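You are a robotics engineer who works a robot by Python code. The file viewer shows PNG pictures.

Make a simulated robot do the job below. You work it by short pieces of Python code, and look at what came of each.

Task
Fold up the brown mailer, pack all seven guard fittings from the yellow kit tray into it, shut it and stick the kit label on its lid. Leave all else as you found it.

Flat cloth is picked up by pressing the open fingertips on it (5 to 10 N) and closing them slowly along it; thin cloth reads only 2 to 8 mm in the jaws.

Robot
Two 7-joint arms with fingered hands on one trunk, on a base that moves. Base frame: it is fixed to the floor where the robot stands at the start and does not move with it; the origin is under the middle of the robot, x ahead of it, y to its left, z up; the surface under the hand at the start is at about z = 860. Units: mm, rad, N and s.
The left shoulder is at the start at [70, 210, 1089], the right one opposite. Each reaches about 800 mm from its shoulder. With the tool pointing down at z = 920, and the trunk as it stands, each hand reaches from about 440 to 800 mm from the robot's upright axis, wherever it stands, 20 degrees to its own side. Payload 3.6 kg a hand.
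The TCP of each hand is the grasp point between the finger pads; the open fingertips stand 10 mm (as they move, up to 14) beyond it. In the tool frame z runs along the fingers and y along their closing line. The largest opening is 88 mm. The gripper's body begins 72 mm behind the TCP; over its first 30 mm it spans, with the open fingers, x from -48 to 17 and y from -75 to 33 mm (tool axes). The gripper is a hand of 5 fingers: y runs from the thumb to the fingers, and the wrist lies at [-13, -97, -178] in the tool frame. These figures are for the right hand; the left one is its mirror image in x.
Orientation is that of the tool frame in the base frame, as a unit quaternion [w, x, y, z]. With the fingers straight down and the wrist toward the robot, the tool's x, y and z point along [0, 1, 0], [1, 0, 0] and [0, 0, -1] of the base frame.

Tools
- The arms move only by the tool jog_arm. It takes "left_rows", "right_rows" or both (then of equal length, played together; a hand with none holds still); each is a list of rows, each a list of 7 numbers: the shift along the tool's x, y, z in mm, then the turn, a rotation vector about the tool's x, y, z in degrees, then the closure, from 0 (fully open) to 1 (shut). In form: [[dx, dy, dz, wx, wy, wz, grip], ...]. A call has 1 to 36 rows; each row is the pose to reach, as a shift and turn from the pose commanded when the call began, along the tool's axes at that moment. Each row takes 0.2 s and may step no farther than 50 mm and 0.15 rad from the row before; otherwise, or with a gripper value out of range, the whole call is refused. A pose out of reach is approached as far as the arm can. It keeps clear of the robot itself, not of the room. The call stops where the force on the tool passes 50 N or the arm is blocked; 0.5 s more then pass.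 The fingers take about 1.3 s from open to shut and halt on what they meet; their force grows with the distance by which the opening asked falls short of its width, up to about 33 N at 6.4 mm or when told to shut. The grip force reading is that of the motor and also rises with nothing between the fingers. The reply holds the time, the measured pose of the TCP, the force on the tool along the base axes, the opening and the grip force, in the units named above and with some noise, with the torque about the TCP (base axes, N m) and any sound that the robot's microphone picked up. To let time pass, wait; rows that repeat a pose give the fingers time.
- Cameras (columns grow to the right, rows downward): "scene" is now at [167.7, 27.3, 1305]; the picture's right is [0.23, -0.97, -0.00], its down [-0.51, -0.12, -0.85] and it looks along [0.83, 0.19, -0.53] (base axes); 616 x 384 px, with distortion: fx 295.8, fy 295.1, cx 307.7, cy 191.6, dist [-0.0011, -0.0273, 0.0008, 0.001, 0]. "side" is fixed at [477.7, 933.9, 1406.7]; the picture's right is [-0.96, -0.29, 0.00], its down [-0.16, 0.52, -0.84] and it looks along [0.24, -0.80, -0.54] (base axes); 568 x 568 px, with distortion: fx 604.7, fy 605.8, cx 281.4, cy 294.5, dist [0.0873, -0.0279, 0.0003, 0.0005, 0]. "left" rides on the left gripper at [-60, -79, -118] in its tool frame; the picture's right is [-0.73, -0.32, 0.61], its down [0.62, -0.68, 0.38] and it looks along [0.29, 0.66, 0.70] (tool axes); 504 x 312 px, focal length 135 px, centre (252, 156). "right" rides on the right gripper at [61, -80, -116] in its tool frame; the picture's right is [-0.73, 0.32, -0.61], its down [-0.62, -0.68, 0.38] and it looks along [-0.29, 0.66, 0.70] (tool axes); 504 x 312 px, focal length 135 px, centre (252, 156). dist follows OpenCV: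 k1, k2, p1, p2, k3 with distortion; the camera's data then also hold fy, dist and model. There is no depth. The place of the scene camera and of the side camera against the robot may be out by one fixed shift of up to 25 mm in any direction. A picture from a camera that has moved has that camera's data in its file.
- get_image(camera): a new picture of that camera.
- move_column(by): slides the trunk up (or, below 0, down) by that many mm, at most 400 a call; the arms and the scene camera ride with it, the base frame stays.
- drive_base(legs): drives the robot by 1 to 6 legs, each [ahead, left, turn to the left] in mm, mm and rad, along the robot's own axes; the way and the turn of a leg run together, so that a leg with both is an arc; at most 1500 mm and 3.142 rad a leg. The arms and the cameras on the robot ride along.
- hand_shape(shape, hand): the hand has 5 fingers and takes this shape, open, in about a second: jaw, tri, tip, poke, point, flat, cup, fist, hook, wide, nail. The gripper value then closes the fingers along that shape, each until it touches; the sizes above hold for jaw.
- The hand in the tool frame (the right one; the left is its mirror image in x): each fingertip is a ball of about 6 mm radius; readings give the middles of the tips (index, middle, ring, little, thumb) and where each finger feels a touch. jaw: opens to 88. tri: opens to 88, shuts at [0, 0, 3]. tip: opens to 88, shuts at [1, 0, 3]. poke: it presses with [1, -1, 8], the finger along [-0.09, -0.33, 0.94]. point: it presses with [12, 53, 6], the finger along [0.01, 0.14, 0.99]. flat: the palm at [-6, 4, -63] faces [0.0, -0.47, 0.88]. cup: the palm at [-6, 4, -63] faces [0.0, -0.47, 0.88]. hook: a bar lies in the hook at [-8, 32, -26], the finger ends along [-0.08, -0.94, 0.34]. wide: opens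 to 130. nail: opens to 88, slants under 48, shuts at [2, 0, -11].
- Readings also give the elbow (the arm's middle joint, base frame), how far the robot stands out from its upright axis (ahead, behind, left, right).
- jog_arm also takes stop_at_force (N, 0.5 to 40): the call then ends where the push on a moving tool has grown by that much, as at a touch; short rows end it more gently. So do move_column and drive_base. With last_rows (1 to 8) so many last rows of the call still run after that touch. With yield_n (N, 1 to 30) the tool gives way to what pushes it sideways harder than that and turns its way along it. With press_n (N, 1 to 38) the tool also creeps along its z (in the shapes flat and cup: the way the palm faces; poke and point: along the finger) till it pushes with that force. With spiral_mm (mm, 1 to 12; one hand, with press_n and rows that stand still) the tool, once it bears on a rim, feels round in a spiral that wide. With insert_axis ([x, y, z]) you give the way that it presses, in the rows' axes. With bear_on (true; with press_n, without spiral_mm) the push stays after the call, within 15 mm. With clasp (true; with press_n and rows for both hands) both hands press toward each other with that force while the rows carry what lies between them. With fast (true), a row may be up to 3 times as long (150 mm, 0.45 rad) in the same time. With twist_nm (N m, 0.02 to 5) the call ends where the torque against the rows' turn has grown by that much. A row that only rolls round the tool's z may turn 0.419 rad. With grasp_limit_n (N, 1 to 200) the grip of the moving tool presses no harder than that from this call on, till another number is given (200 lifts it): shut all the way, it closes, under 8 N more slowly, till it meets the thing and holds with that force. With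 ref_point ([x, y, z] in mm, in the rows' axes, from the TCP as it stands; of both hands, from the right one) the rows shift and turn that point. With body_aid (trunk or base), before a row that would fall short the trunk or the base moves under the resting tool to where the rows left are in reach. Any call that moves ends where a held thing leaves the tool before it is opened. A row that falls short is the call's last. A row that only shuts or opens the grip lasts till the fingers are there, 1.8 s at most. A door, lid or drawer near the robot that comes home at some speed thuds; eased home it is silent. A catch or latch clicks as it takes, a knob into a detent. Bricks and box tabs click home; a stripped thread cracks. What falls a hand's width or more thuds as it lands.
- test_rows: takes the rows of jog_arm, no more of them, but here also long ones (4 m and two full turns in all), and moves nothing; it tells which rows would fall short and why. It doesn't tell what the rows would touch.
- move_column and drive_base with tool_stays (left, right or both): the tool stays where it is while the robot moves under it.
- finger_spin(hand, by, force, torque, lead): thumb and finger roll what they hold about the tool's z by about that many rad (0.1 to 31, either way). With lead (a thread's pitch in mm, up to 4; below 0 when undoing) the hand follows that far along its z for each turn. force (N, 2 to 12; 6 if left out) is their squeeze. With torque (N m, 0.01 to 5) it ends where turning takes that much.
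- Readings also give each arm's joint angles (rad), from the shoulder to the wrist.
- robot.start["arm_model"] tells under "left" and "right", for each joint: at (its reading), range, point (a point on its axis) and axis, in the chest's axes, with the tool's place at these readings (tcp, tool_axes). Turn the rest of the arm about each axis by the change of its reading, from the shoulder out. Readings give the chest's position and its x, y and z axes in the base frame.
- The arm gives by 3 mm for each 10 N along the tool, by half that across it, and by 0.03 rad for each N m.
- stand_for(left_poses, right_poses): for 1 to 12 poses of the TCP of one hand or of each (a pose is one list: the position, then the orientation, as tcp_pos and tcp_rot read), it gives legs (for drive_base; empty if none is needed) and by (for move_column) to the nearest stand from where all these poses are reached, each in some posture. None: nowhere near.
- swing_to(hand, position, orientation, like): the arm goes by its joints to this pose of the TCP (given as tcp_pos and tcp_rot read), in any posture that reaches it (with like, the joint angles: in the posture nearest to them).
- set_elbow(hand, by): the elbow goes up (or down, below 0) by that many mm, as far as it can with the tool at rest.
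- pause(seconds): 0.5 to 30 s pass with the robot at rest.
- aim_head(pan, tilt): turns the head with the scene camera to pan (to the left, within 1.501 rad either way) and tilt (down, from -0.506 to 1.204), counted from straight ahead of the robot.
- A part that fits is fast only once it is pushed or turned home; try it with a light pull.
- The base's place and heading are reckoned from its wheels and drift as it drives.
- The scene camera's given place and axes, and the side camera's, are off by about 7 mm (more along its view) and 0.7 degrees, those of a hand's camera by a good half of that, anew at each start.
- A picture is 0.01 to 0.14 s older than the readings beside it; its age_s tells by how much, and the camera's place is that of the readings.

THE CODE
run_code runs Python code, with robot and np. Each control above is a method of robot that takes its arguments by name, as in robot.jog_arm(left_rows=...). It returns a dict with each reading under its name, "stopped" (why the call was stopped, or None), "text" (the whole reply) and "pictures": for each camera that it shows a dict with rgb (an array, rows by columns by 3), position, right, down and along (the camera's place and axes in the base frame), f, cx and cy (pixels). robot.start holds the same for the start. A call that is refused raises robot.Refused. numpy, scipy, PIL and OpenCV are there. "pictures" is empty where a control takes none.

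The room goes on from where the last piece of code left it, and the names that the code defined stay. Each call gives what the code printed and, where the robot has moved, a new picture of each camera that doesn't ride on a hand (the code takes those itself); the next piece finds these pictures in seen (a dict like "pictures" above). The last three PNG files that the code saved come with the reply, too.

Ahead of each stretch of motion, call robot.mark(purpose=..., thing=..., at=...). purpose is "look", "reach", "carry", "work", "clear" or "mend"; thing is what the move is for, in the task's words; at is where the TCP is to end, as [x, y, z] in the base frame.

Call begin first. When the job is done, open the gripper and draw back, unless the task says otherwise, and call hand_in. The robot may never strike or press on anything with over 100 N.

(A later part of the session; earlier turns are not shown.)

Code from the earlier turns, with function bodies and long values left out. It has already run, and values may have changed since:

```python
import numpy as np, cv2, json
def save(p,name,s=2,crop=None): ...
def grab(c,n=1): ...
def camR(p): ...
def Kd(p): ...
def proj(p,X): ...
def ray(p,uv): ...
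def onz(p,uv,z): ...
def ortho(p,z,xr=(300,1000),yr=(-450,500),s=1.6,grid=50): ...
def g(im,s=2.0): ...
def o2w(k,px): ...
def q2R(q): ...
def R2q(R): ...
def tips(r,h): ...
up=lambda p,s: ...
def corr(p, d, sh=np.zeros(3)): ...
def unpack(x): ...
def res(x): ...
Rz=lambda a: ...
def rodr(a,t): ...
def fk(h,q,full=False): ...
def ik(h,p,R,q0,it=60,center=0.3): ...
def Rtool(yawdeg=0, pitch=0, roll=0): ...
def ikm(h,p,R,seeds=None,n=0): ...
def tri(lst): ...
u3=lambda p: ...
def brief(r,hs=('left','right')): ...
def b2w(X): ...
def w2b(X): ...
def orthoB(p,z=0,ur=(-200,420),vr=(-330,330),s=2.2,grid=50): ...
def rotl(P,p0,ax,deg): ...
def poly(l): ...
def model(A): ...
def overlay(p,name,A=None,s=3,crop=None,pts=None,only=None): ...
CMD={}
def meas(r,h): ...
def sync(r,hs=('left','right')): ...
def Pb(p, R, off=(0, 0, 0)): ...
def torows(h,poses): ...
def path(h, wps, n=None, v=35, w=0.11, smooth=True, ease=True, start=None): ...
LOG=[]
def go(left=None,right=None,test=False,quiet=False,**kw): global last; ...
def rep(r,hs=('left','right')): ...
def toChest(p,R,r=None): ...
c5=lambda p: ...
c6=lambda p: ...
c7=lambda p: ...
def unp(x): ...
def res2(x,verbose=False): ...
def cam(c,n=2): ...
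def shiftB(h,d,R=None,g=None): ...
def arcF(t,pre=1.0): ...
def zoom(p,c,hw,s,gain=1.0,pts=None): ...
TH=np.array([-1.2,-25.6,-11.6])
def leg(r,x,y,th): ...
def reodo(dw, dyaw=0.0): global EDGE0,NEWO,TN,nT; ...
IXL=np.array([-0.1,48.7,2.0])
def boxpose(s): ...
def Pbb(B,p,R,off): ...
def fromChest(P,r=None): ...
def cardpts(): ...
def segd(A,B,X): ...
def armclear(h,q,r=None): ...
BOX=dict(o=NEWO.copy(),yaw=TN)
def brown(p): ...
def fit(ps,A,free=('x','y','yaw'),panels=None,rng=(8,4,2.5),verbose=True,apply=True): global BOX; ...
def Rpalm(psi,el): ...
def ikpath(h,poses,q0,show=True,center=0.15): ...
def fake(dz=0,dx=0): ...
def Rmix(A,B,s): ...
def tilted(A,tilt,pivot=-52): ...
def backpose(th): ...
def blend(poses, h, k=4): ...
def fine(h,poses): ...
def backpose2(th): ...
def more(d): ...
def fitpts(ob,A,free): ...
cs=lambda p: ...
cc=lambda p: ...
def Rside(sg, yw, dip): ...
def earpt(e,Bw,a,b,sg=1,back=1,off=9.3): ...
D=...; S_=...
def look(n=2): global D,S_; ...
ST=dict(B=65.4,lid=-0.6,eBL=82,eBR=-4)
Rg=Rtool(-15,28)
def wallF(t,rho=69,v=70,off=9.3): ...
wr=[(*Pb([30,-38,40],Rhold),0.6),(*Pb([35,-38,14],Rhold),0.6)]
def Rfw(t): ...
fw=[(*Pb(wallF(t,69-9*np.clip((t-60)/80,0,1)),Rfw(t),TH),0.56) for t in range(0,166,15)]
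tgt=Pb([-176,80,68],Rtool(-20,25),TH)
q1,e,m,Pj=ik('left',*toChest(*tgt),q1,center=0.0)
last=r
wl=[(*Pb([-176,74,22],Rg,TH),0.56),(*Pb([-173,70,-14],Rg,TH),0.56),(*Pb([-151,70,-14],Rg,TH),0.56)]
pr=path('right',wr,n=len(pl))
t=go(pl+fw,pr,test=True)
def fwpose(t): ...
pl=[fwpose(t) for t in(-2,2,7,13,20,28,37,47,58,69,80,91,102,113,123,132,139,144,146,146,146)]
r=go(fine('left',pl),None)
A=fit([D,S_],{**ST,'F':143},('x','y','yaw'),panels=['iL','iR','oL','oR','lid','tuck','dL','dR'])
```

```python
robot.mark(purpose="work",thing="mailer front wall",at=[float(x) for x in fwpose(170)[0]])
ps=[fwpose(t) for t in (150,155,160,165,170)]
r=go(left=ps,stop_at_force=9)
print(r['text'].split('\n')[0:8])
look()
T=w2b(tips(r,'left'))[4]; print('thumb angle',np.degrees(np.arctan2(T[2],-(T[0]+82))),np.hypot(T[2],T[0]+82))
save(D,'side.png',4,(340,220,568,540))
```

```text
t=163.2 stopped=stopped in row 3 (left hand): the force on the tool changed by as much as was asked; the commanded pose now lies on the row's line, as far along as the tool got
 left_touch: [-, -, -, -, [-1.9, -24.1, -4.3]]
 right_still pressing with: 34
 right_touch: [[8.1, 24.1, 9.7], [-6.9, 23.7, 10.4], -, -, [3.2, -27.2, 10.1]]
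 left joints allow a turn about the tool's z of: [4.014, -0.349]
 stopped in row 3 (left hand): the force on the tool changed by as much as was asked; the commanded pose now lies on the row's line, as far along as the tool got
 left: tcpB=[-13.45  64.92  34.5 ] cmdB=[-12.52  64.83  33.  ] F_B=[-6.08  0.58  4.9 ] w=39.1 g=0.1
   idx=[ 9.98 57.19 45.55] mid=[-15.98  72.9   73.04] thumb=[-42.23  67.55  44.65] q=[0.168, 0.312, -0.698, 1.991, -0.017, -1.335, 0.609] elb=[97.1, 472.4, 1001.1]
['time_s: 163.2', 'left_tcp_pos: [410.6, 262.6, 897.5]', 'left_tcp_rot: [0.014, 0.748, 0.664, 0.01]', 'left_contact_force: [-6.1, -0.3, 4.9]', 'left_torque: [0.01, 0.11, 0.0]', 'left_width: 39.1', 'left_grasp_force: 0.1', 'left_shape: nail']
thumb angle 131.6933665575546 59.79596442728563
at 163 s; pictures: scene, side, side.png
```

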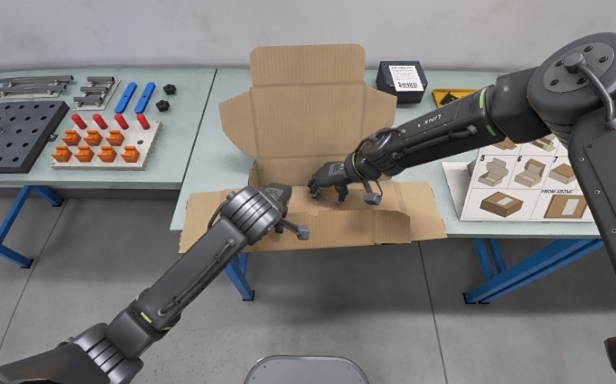

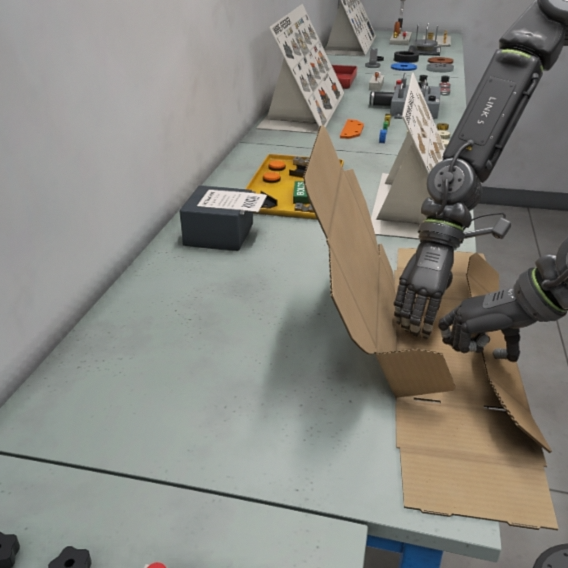

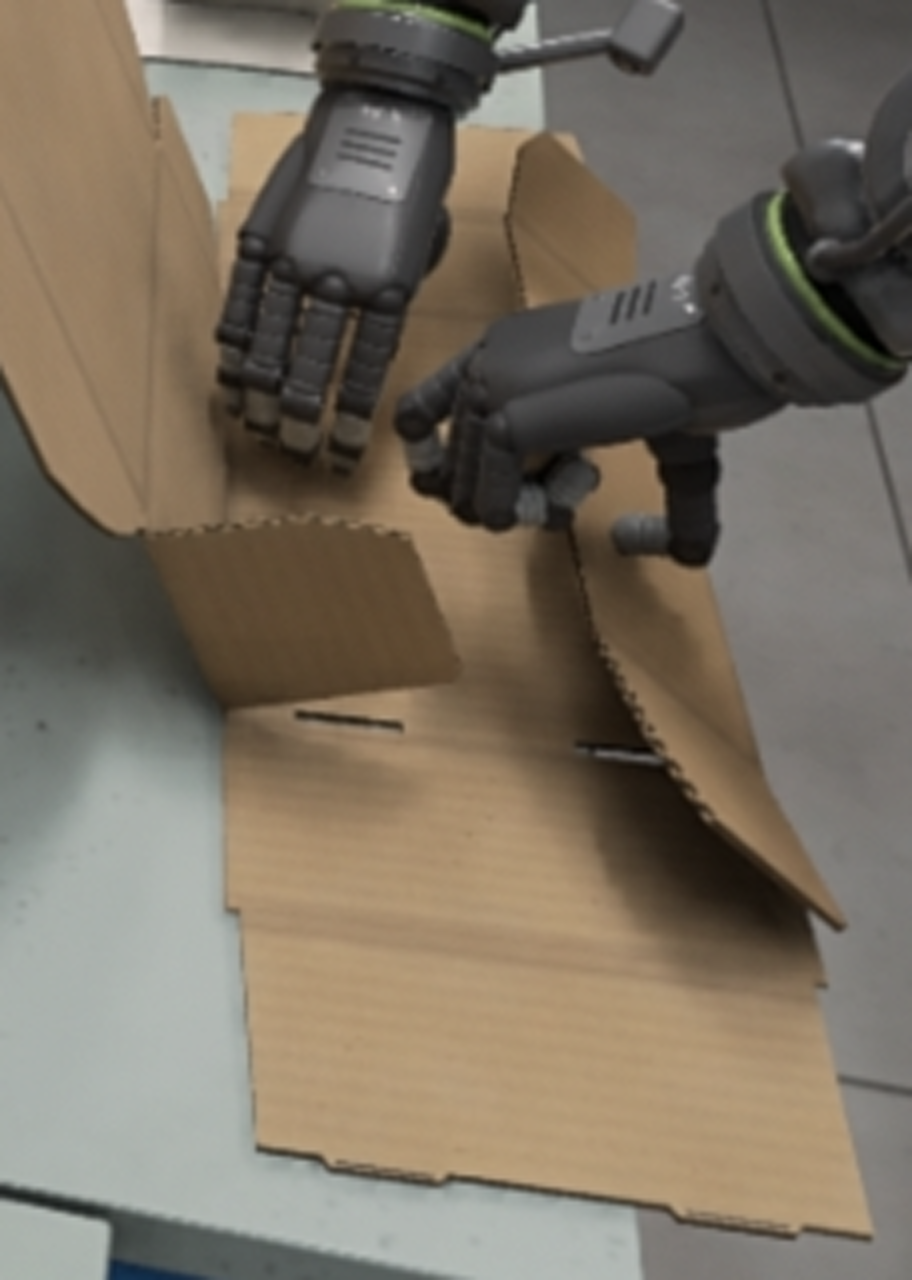

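```python
seen_={}
for x in LOG:
    if x['left_shape']=='nail':
        seen_[round(x['left_width']/4)*4]=np.array(x['left_fingertips'])
for k in sorted(seen_): print(k,seen_[k].tolist())
seen_={}
for x in LOG:
    for h in('left','right'):
        if x[h+'_shape']=='jaw': seen_[(h,round(x[h+'_width']/4)*4)]=np.array(x[h+'_fingertips'])
for k in sorted(seen_): print(k,seen_[k].tolist())
A=fit([D,S_],dict(ST,F=139,eFL=-15,eFR=-15),free=('F','eFL','eFR'),panels=('F','eFL','eFR'),apply=False)
overlay(D,'o.png',A,4,(340,220,568,540))
```

```text
40 [[-1.4, 25.0, -10.2], [6.9, -3.2, -38.7], [20.8, -6.0, -45.0], [31.0, -6.5, -52.0], [-5.0, -28.1, -11.1]]
76 [[-0.7, 41.7, 3.3], [6.9, -2.7, -39.5], [20.6, -5.9, -45.9], [29.6, -6.7, -51.3], [-0.3, -50.0, 0.5]]
80 [[0.0, 47.5, 2.4], [6.9, -2.7, -39.5], [20.6, -5.9, -45.9], [29.6, -6.7, -51.3], [-0.3, -50.0, 0.5]]
84 [[0.5, 50.0, 2.0], [6.9, -2.7, -39.5], [20.6, -5.9, -45.9], [29.6, -6.7, -51.3], [-0.3, -50.0, 0.5]]
('left', 80) [[-5.0, 48.3, 3.1], [8.9, 50.1, 2.7], [23.5, 50.2, -0.6], [36.0, 48.1, -15.7], [0.0, -49.5, 0.6]]
('left', 88) [[-4.8, 49.9, 2.2], [8.6, 50.7, 3.2], [23.0, 50.0, 0.1], [36.0, 48.7, -16.3], [-0.3, -50.0, 0.5]]
('right', 32) [[5.6, 23.6, 3.7], [-9.1, 24.7, 3.1], [-23.1, 24.0, 0.1], [-35.8, 26.8, -9.6], [-0.5, -24.0, 2.6]]
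('right', 36) [[5.7, 23.8, 2.9], [-9.8, 24.2, 3.2], [-23.1, 24.0, 0.1], [-35.8, 26.8, -9.6], [-0.5, -24.0, 1.6]]
('right', 40) [[5.4, 23.9, 2.4], [-9.8, 23.6, 3.7], [-22.8, 25.2, -0.3], [-36.6, 25.9, -10.1], [0.3, -27.1, 2.3]]
('right', 80) [[4.4, 48.6, 1.8], [-9.2, 49.3, 3.0], [-23.1, 51.0, -0.7], [-36.6, 47.7, -15.8], [0.2, -49.8, 0.9]]
('right', 84) [[4.9, 49.2, 1.7], [-8.0, 48.9, 2.9], [-22.0, 49.3, 0.7], [-36.1, 47.7, -15.9], [0.3, -49.6, 1.0]]
fit {'F': 133.2, 'eFL': -10.2, 'eFR': -7.4} n [35, 6] mad 0.21
at 163 s; pictures: o.png
```

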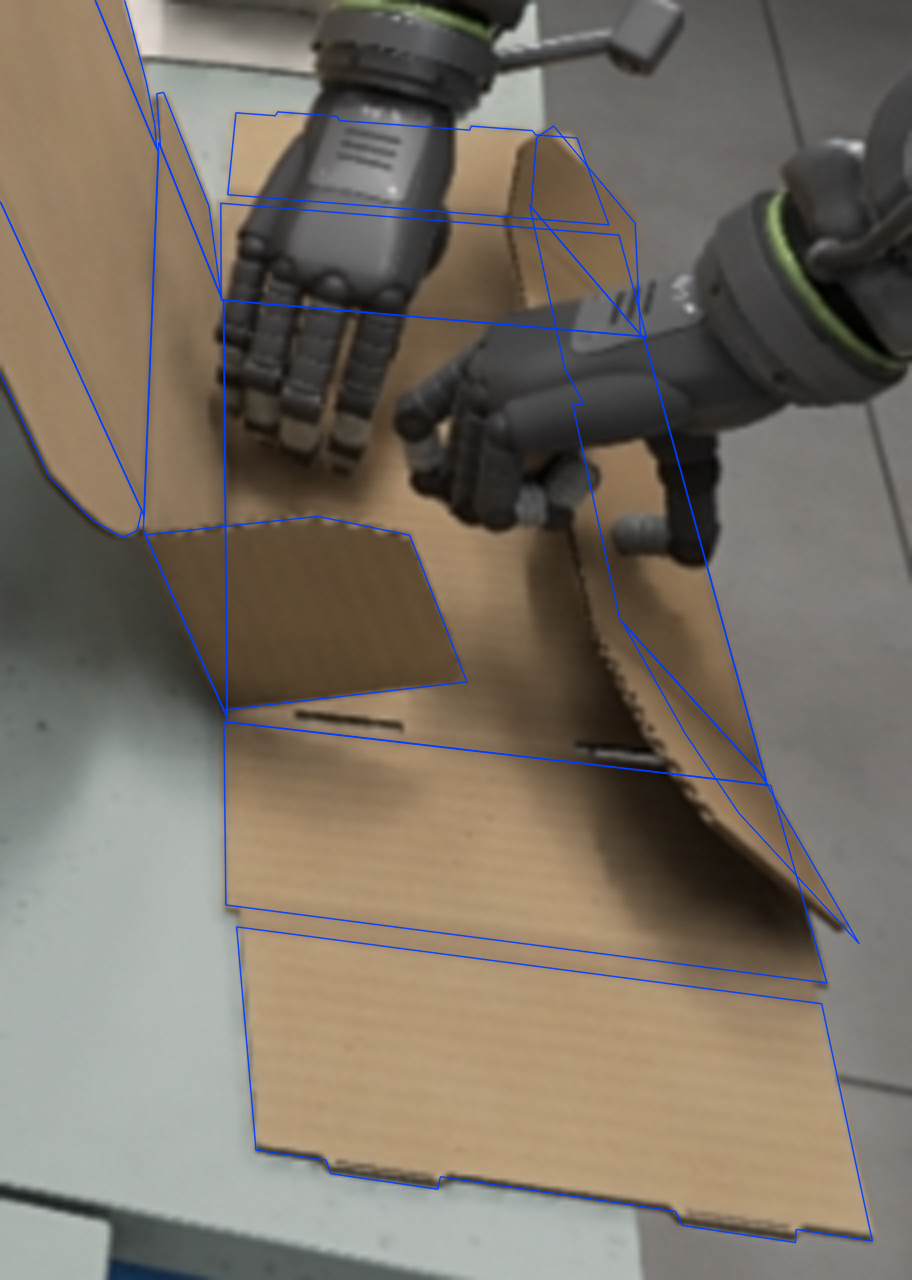

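```python
TO=np.array([-0.3,-50,0.5])
def thoff(g): s=np.clip(g/0.56,0,1); return TO*(1-s)+TH*s
def Rear(e): return Rtool(np.interp(e,[-10,90,160],[-35,-38,-30]),np.interp(e,[-10,90,160],[18,20,12]))
def fBw(e): return np.interp(e,[-10,5,25,50,90,130,160],[74,85,98,90,75,61,55])
def fear(e,b=55,a=60,off=9.3): return (*Pb(earpt(e,fBw(e),a,b,1,-1,off),Rear(e),TO),0.)
wps=[(*Pb(wallF(115,63,78),Rfw(115),TH),0.56),(*Pb(wallF(85,64,112),Rtool(-22,15),thoff(.4)),0.4),(*Pb(wallF(62,62,150,14),Rtool(-30,18),thoff(.1)),0.05),fear(-10,off=22)]
p1=path('left',wps,v=28)
print(len(p1))
p2=[fear(e) for e in(-10,0,12,25,40,55,70,85,100,115,130,143,153,158)]
for p in p1[-1:]+p2:
    print(w2b(p[0]+p[1]@TO).round(),w2b(p[0]+p[1]@IXL).round(),w2b(p[0]+p[1]@[6.9,-2.7,-39.5]).round())
go(left=fine('left',p1+p2),test=True)
_=ikpath('left',(p1+p2)[::3],last['left_joint angles'])
```

```text
8
[-129.  175.   48.] [-51. 121.  77.] [-98. 162. 100.]
[-117.  177.   51.] [-39. 123.  80.] [-86. 164. 104.]
[-100.  179.   56.] [-23. 125.  86.] [-70. 167. 109.]
[-80. 180.  59.] [ -4. 126.  88.] [-50. 167. 111.]
[-59. 178.  56.] [ 17. 123.  86.] [-29. 165. 109.]
[-50. 173.  57.] [ 25. 117.  88.] [-21. 160. 110.]
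[-44. 164.  60.] [ 31. 108.  91.] [-15. 151. 113.]
[-42. 152.  64.] [33. 95. 96.] [-13. 139. 118.]
[-43. 139.  69.] [ 31.  81. 101.] [-14. 125. 123.]
[-48. 124.  73.] [ 27.  68. 104.] [-18. 111. 126.]
[-57. 110.  75.] [ 21.  55. 103.] [-25.  96. 127.]
[-69.  96.  74.] [11. 44. 99.] [-36.  83. 125.]
[-79.  86.  71.] [ 3. 35. 93.] [-44.  73. 121.]
[-88.  80.  67.] [-4. 30. 87.] [-52.  67. 116.]
[-92.  77.  64.] [-8. 28. 84.] [-56.  64. 114.]
every row is in reach
left fingertips at the last pose, as now bent (base frame): [[399.0, 237.0, 951.0], [371.0, 256.0, 973.0], [372.0, 271.0, 980.0], [373.0, 281.0, 985.0], [349.0, 252.0, 941.0]]
[ 0.14  0.32 -0.7   2.03 -0.04 -1.33  0.62] 0.0 0.09 elb [-304.  323.  141.] wr [-120.  107.  211.]
[-0.08  0.54 -0.66  2.28 -0.13 -1.09  0.63] 0.0 0.23 elb [-363.  390.  157.] wr [-188.  161.  211.]
[-0.2   0.84 -0.59  2.34  0.02 -0.76  0.62] 0.0 0.17 elb [-377.  467.  214.] wr [-205.  231.  201.]
[-0.09  0.93 -0.61  2.3   0.17 -0.71  0.6 ] 0.0 0.21 elb [-349.  482.  232.] wr [-175.  248.  211.]
[ 0.11  0.89 -0.69  2.16  0.31 -0.68  0.52] 0.0 0.36 elb [-310.  470.  227.] wr [-125.  244.  210.]
[ 0.19  0.8  -0.74  2.16  0.3  -0.76  0.5 ] 0.0 0.36 elb [-293.  448.  211.] wr [-118.  213.  221.]
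[ 0.21  0.63 -0.79  2.21  0.15 -1.04  0.57] 0.0 0.3 elb [-287.  405.  181.] wr [-139.  158.  234.]
[ 0.19  0.54 -0.85  2.21  0.04 -1.16  0.63] 0.0 0.26 elb [-293.  382.  166.] wr [-158.  130.  229.]
at 163 s; pictures: scene, side
```

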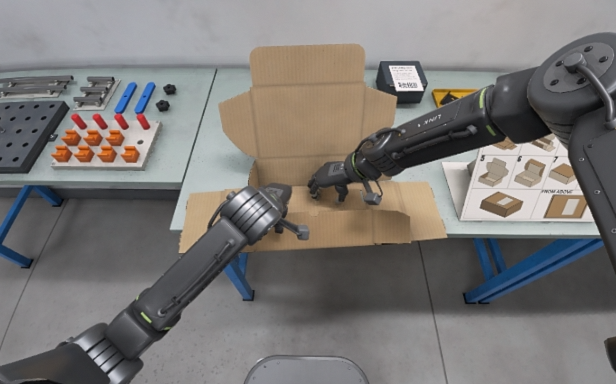

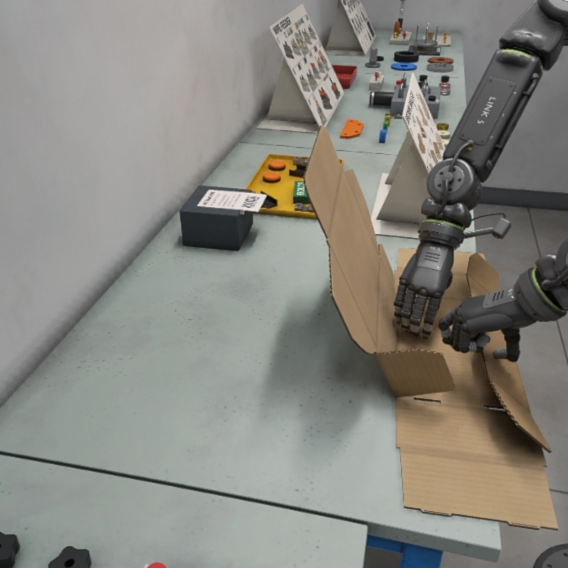

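```python
robot.mark(purpose="reach",thing="mailer front-left ear",at=[float(x) for x in p1[-1][0]])
r=go(left=fine('left',p1))
look()
A=fit([D,S_],dict(ST,F=75,eFL=-8,eFR=-8),free=('F','eFL','eFR'),panels=('F','eFL','eFR'),apply=False)
overlay(D,'o.png',A,4,(340,220,568,540)); overlay(S_,'o2.png',A,4,(170,130,470,290))
```

```text
t=166.4 stopped=None
 right_still pressing with: 34
 right_touch: [[8.1, 23.6, 9.3], -, -, -, [3.1, -26.8, 9.0]]
 left joints allow a turn about the tool's z of: [4.538, -1.396]
 left: tcpB=[-86.43 147.31  60.1 ] cmdB=[-89.55 147.9   63.5 ] F_B=[0.37 0.45 0.  ] w=87.5 g=0.2
   idx=[-47.92 119.92  72.92] mid=[-95.01 161.45  95.91] thumb=[-124.37  173.85   43.38] q=[-0.188, 0.906, -0.613, 2.335, 0.031, -0.707, 0.644] elb=[2.4, 623.5, 1089.4]
fit {'F': 74.1, 'eFL': -8.0, 'eFR': 1.1} n [32, 4] mad 0.16
at 166 s; pictures: scene, side, o.png, o2.png
```

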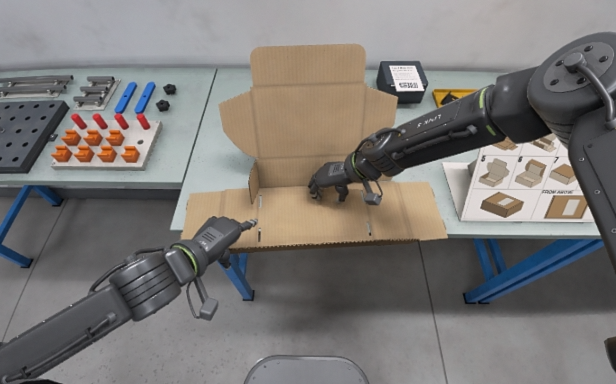

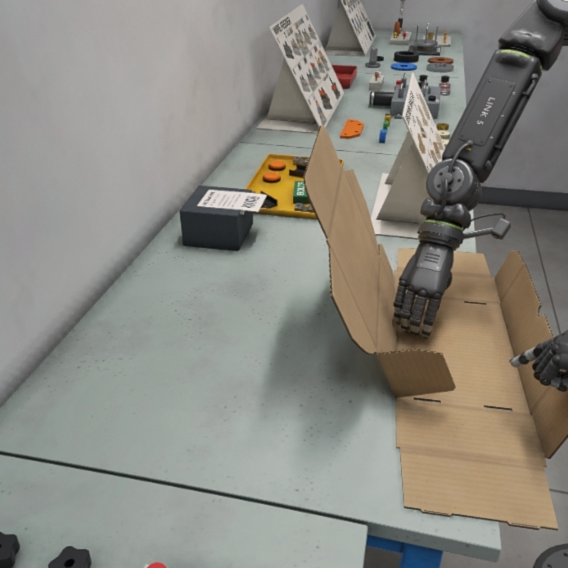

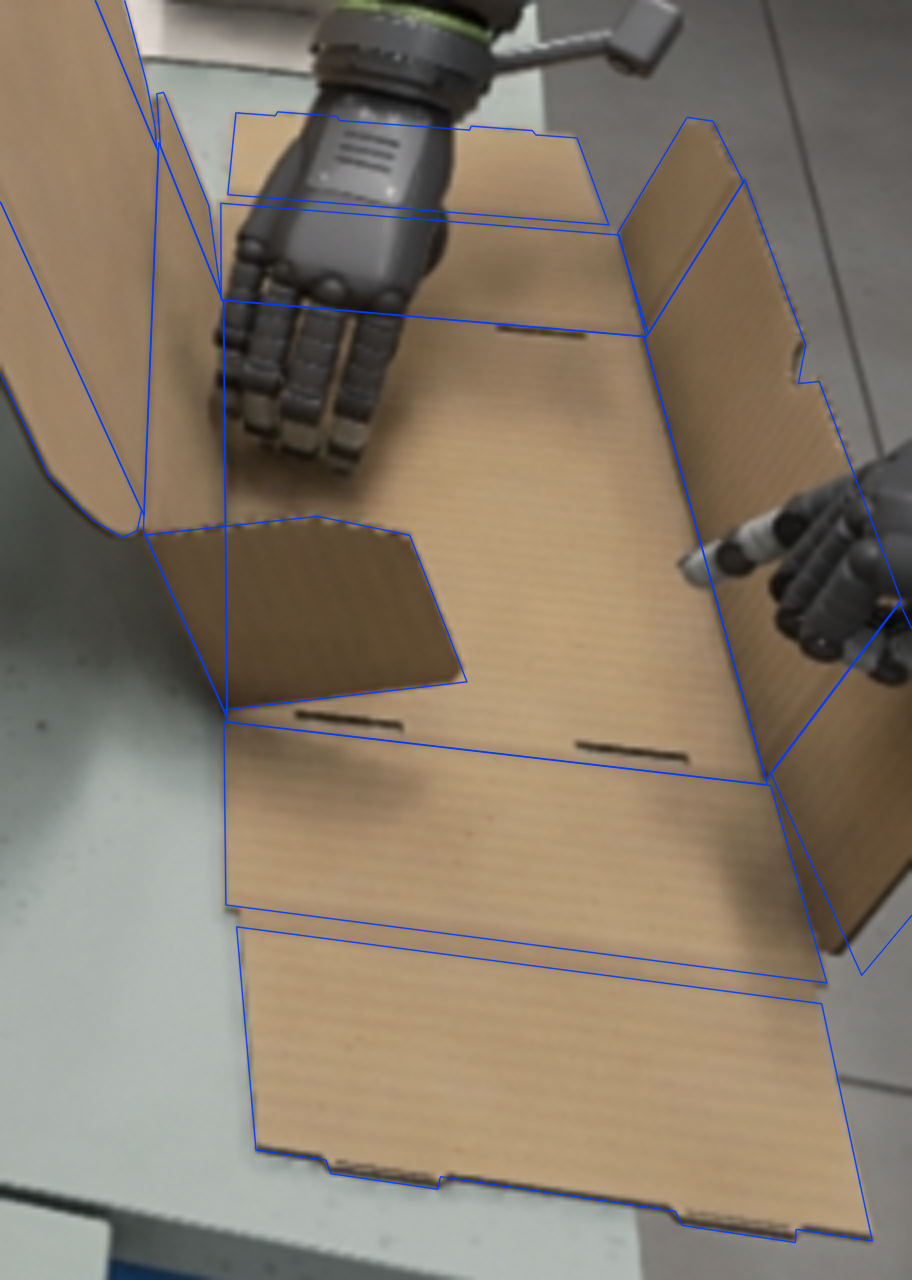

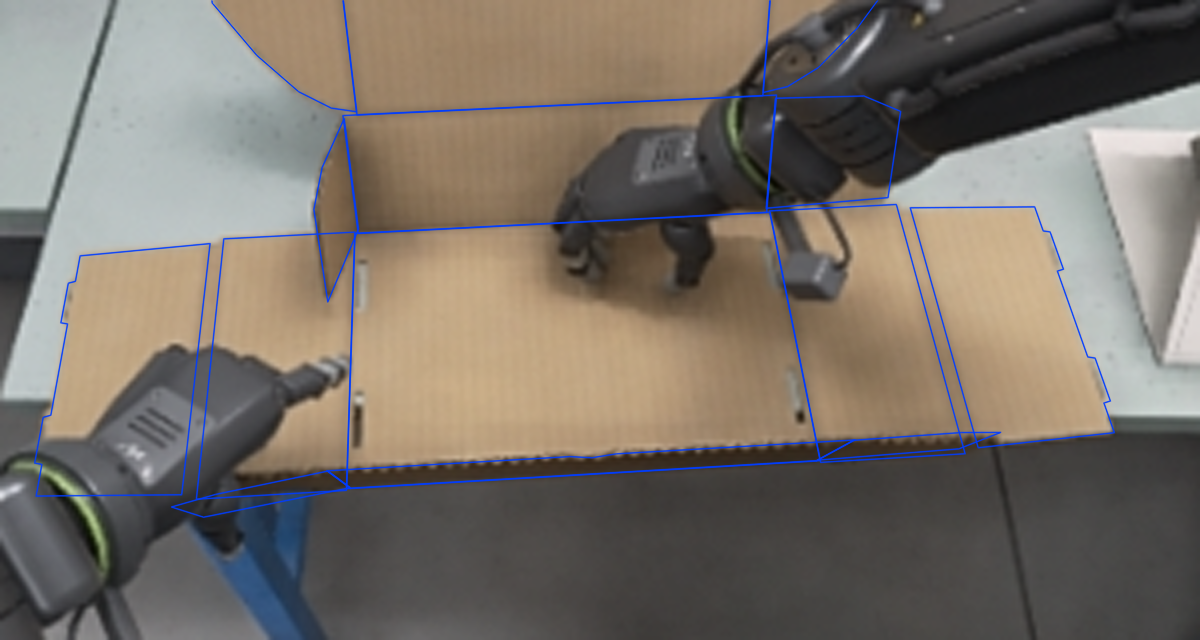

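```python
ST.update(F=74.1,eFL=0,eFR=0)
sync(r,['left'])
p2=[fear(e,a=57) for e in(-4,10,25,40,55,70,85,100,115,130,143,152,157)]
robot.mark(purpose="work",thing="mailer front-left ear",at=[float(x) for x in p2[-1][0]])
r=go(left=fine('left',p2))
look()
A=fit([D,S_],dict(ST,F=58,eFL=155),free=('F','eFL'),panels=('F','eFL','eFR'),apply=False)
overlay(D,'o.png',A,4,(340,220,568,540)); overlay(S_,'o2.png',A,4,(170,130,470,290))
```

```text
t=170.2 stopped=None
 left_touch: [-, -, -, -, [-4.2, -57.7, 4.2]]
 right_still pressing with: 34
 right_touch: [[8.1, 23.8, 8.9], [-6.9, 20.5, 9.2], -, -, [3.5, -23.4, 8.7]]
 left joints allow a turn about the tool's z of: [5.061, -0.873]
 left: tcpB=[-47.37  53.4   73.4 ] cmdB=[-47.19  53.14  73.69] F_B=[1.12 0.75 0.4 ] w=85.7 g=0.1
   idx=[-5.69 28.94 81.35] mid=[-53.66  65.29 110.47] thumb=[-90.24  78.05  60.81] q=[0.168, 0.534, -0.831, 2.213, 0.038, -1.148, 0.611] elb=[83.7, 535.6, 1025.2]
fit {'F': 57.3, 'eFL': 89.6} n [23, 3] mad 0.31
at 170 s; pictures: scene, side, o.png, o2.png
```

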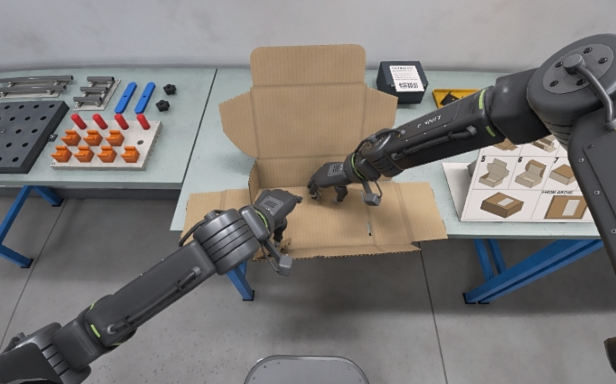

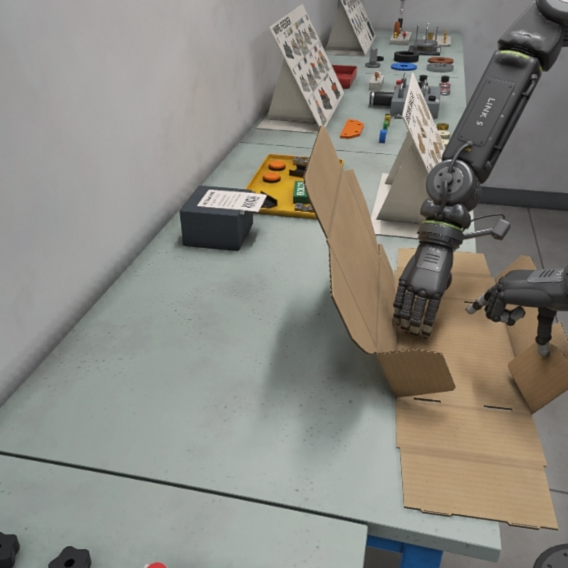

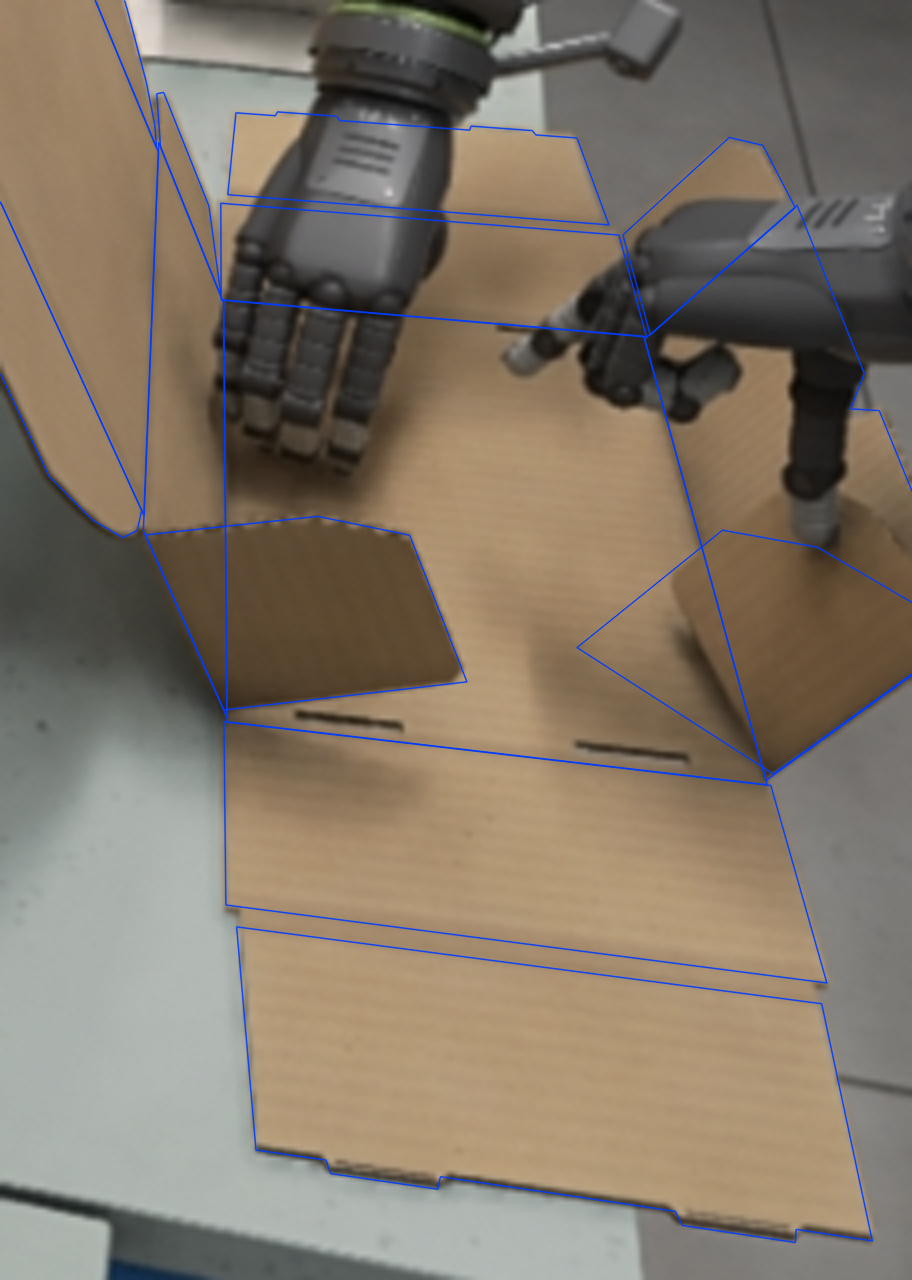

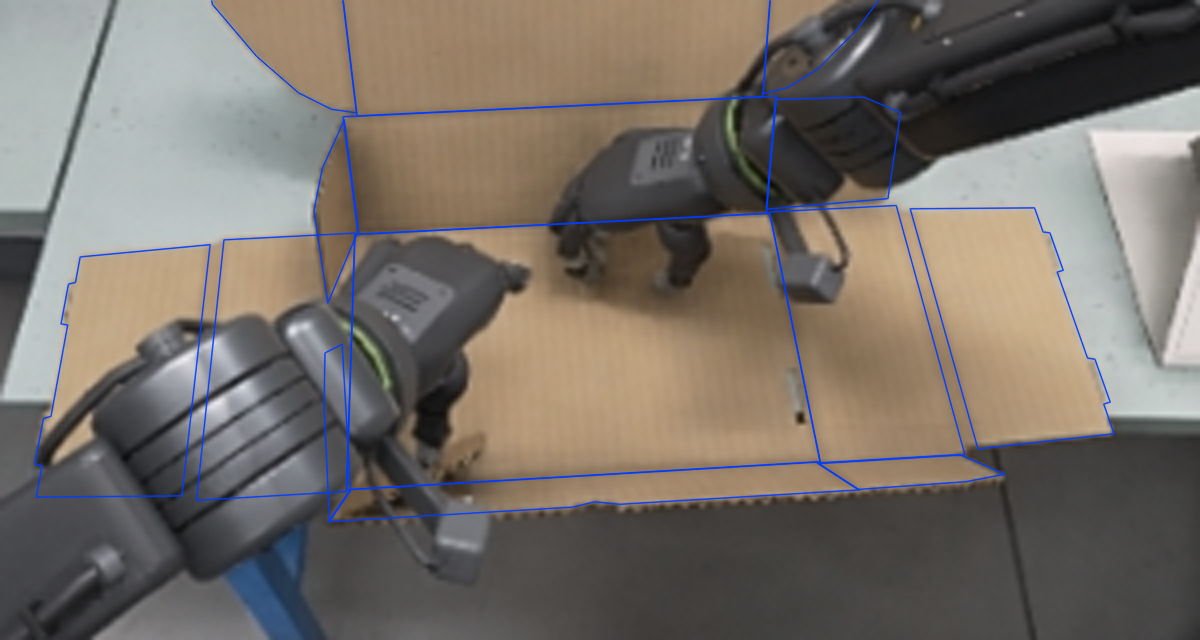

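```python
A=fitpts([(D,'eFL',1,up((672,585),4)+[340,220])],dict(ST,F=57.3,eFL=150),('eFL',))
def flapP(beta,rho=149,u=-66,off=9.3,sg=1):
    b=np.radians(beta); return [u,sg*(127+rho*np.cos(b)+off*np.sin(b)),rho*np.sin(b)-off*np.cos(b)-1.5]
def Rfl(beta): return Rtool(np.interp(beta,[0,45,90],[-30,-42,-62]),np.interp(beta,[0,30,90],[33,30,25]))
def flpose(beta,**k): return (*Pb(flapP(beta,**k),Rfl(beta),TH),0.56)
wps=[fear(130,a=60),fear(100,a=68),(*Pb([-60,162,86],Rtool(-36,23),TO),0.),(*Pb([-97,238,58],Rtool(-32,29),thoff(.4)),0.4),(*Pb([-106,284,8],Rfl(0),TH),0.56),(*Pb([-97,284,-14.5],Rfl(0),TH),0.56)]
p1=path('left',wps,v=30)
p1b=path('left',[flpose(0,off=13)],start=p1[-1],n=3,ease=False)
p2=[flpose(b) for b in(1,5,12,21,31,42,53,64,74,82,88)]
print(len(p1))
for p in p1+p1b+p2:
    t=thoff(p[2]); print(w2b(p[0]+p[1]@t).round(),w2b(p[0]+p[1]@(t*[1,-1,1])).round(),w2b(p[0]+p[1]@[6.9,-2.7,-39.5]).round(),round(p[2],2))
go(left=fine('left',p1+p1b+p2),test=True)
_=ikpath('left',(p1+p1b+p2)[::3],last['left_joint angles'])
```

```text
{'eFL': 161.7} 0.37
13
[-82.  83.  67.] [ 1. 32. 90.] [-47.  70. 117.] 0.0
[-68.  97.  75.] [ 12.  44. 101.] [-35.  84. 126.] 0.0
[-52. 121.  80.] [ 25.  65. 112.] [-21. 108. 133.] 0.0
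[-54. 146.  85.] [ 21.  91. 121.] [-26. 135. 140.] 0.0
[-63. 170.  86.] [  9. 118. 125.] [-37. 160. 141.] 0.04
[-73. 190.  83.] [ -7. 145. 120.] [-51. 184. 134.] 0.14
[-84. 210.  74.] [-26. 172. 109.] [-66. 207. 122.] 0.25
[-94. 229.  63.] [-42. 196.  96.] [-79. 229. 107.] 0.35
[-100.  248.   51.] [-54. 220.  82.] [-87. 250.  92.] 0.43
[-104.  270.   33.] [-62. 245.  63.] [-94. 273.  72.] 0.49
[-106.  283.   13.] [-68. 261.  41.] [-98. 288.  49.] 0.55
[-102.  284.   -5.] [-65. 263.  23.] [-94. 289.  31.] 0.56
[-97. 284. -14.] [-60. 263.  13.] [-89. 289.  21.] 0.56
[-87. 281. -14.] [-49. 260.  13.] [-79. 286.  21.] 0.56
[-76. 279. -14.] [-39. 257.  13.] [-69. 284.  21.] 0.56
[-66. 276. -14.] [-29. 255.  13.] [-58. 281.  21.] 0.56
[-66. 276.  -8.] [-29. 254.  20.] [-58. 281.  28.] 0.56
[-66. 276.   2.] [-29. 254.  30.] [-58. 281.  38.] 0.56
[-66. 275.  20.] [-30. 251.  47.] [-58. 279.  56.] 0.56
[-66. 269.  43.] [-30. 244.  70.] [-57. 273.  79.] 0.56
[-66. 260.  67.] [-31. 232.  93.] [-56. 262. 103.] 0.56
[-66. 244.  91.] [-32. 214. 116.] [-56. 246. 127.] 0.56
[-66. 224. 112.] [-34. 192. 136.] [-55. 225. 147.] 0.56
[-66. 201. 128.] [-37. 166. 152.] [-55. 200. 164.] 0.56
[-66. 177. 139.] [-40. 139. 162.] [-55. 175. 174.] 0.56
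[-66. 157. 145.] [-42. 118. 167.] [-55. 154. 180.] 0.56
[-66. 141. 147.] [-44. 101. 169.] [-55. 138. 182.] 0.56
every row is in reach
left fingertips at the last pose, as now bent (base frame): [[392.0, 274.0, 1030.0], [359.0, 330.0, 1045.0], [367.0, 343.0, 1050.0], [372.0, 352.0, 1055.0], [336.0, 346.0, 989.0]]
[ 0.2   0.56 -0.83  2.21  0.07 -1.12  0.61] 0.0 0.3 elb [-289.  390.  169.] wr [-150.  139.  230.]
[ 0.16  0.85 -0.72  2.25  0.24 -0.78  0.58] 0.0 0.27 elb [-299.  462.  220.] wr [-134.  221.  234.]
[-0.29  1.03 -0.44  2.3  -0.04 -0.46  0.82] 0.0 0.22 elb [-373.  508.  263.] wr [-185.  293.  203.]
[-0.67  0.89 -0.12  2.12 -0.3  -0.08  0.92] 0.0 0.39 elb [-452.  494.  259.] wr [-222.  356.  141.]
[-0.6   0.75 -0.14  1.9  -0.35  0.11  0.88] 0.0 0.55 elb [-459.  464.  227.] wr [-220.  371.   86.]
[-0.46  0.78 -0.23  1.85 -0.34  0.06  0.91] 0.0 0.66 elb [-429.  467.  219.] wr [-189.  363.   86.]
[-0.47  0.93 -0.25  1.97 -0.29 -0.    0.97] 0.0 0.55 elb [-413.  497.  250.] wr [-182.  367.  124.]
[-0.3   1.24 -0.41  2.19 -0.16 -0.15  1.07] 0.0 0.32 elb [-356.  537.  318.] wr [-164.  349.  202.]
[ 0.61  1.31 -1.22  2.29  0.42 -0.23  0.64] 0.0 0.22 elb [-281.  533.  350.] wr [-134.  298.  257.]
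at 170 s; pictures: scene, side
```

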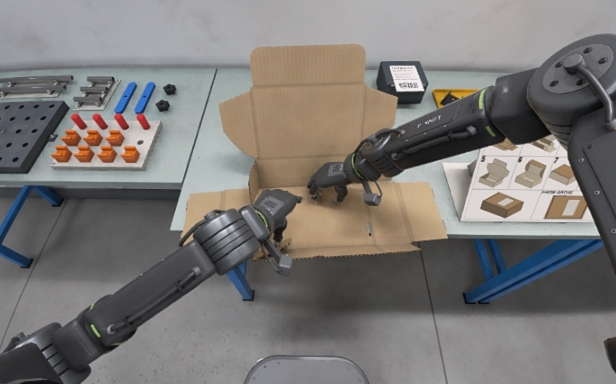

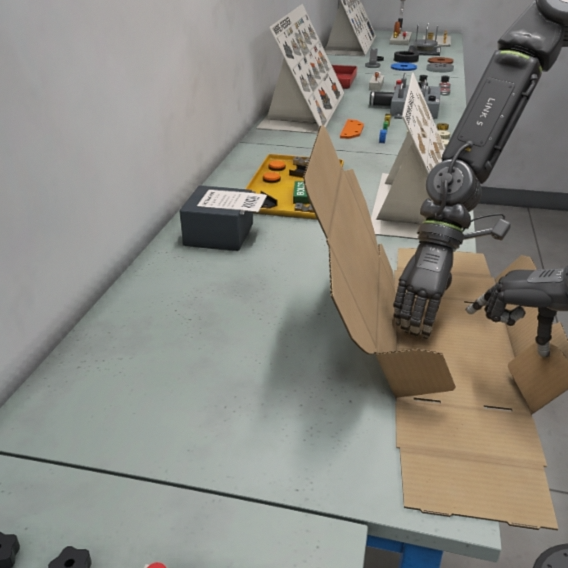

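```python
robot.mark(purpose="reach",thing="mailer left side flap",at=[float(x) for x in p1b[-1][0]])
r=go(left=fine('left',p1+p1b))
look()
A=fit([D,S_],dict(ST,eFL=85),free=('F','eFL','x','y','yaw'),apply=False)
overlay(D,'o.png',A,4,(340,220,568,568))
ok=np.linalg.norm(r['left_contact_force'])<2.5 and not r['stopped'] and w2b(tips(r,'left'))[4][2]<-9
print('ok',ok)
if ok:
    robot.mark(purpose="work",thing="mailer left side flap",at=[float(x) for x in p2[-1][0]])
    r=go(left=fine('left',p2))
    look(); A=dict(A,oL=88)
    overlay(D,'o2.png',A,4,(340,180,568,500)); overlay(S_,'o3.png',A,4,(150,110,450,290))
```

```text
t=173.9 stopped=None
 right_still pressing with: 34
 right_touch: [[7.1, 22.8, 9.0], [-6.9, 20.3, 8.6], -, -, [2.0, -23.2, 8.8]]
 left joints allow a turn about the tool's z of: [4.363, -1.222]
 left: tcpB=[-43.19 265.01  -9.5 ] cmdB=[-41.34 263.15 -10.29] F_B=[-0.49  0.07  0.2 ] w=40.3 g=0.1
   idx=[-30.11 256.97  13.9 ] mid=[-60.65 282.78  22.6 ] thumb=[-67.45 277.81 -13.53] q=[-0.469, 0.799, -0.234, 1.855, -0.162, 0.061, 0.745] elb=[-56.6, 606.6, 1087.4]
fit {'F': 57.2, 'eFL': 85.0, 'x': 0.2, 'y': -0.2, 'yaw': 0.0} n [169, 145] mad 0.36
ok True
t=177.3 stopped=None
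 left_touch: [-, -, -, -, [-6.4, -23.3, -5.0]]
 right_still pressing with: 34
 right_touch: [[7.8, 23.1, 8.4], [-7.5, 20.4, 9.7], -, -, [2.6, -23.7, 9.6]]
 left joints allow a turn about the tool's z of: [0.0, -1.047]
 left: tcpB=[-52.29 119.5  148.5 ] cmdB=[-51.37 117.47 147.47] F_B=[0.24 0.98 1.1 ] w=39.6 g=0.1
   idx=[-43.64 103.18 169.53] mid=[-55.77 139.64 183.61] thumb=[-67.05 144.72 146.85] q=[0.709, 1.21, -1.248, 2.29, 0.756, -0.328, 0.309] elb=[103.4, 676.8, 1198.2]
at 177 s; pictures: scene, side, o.png, o2.png, o3.png
```

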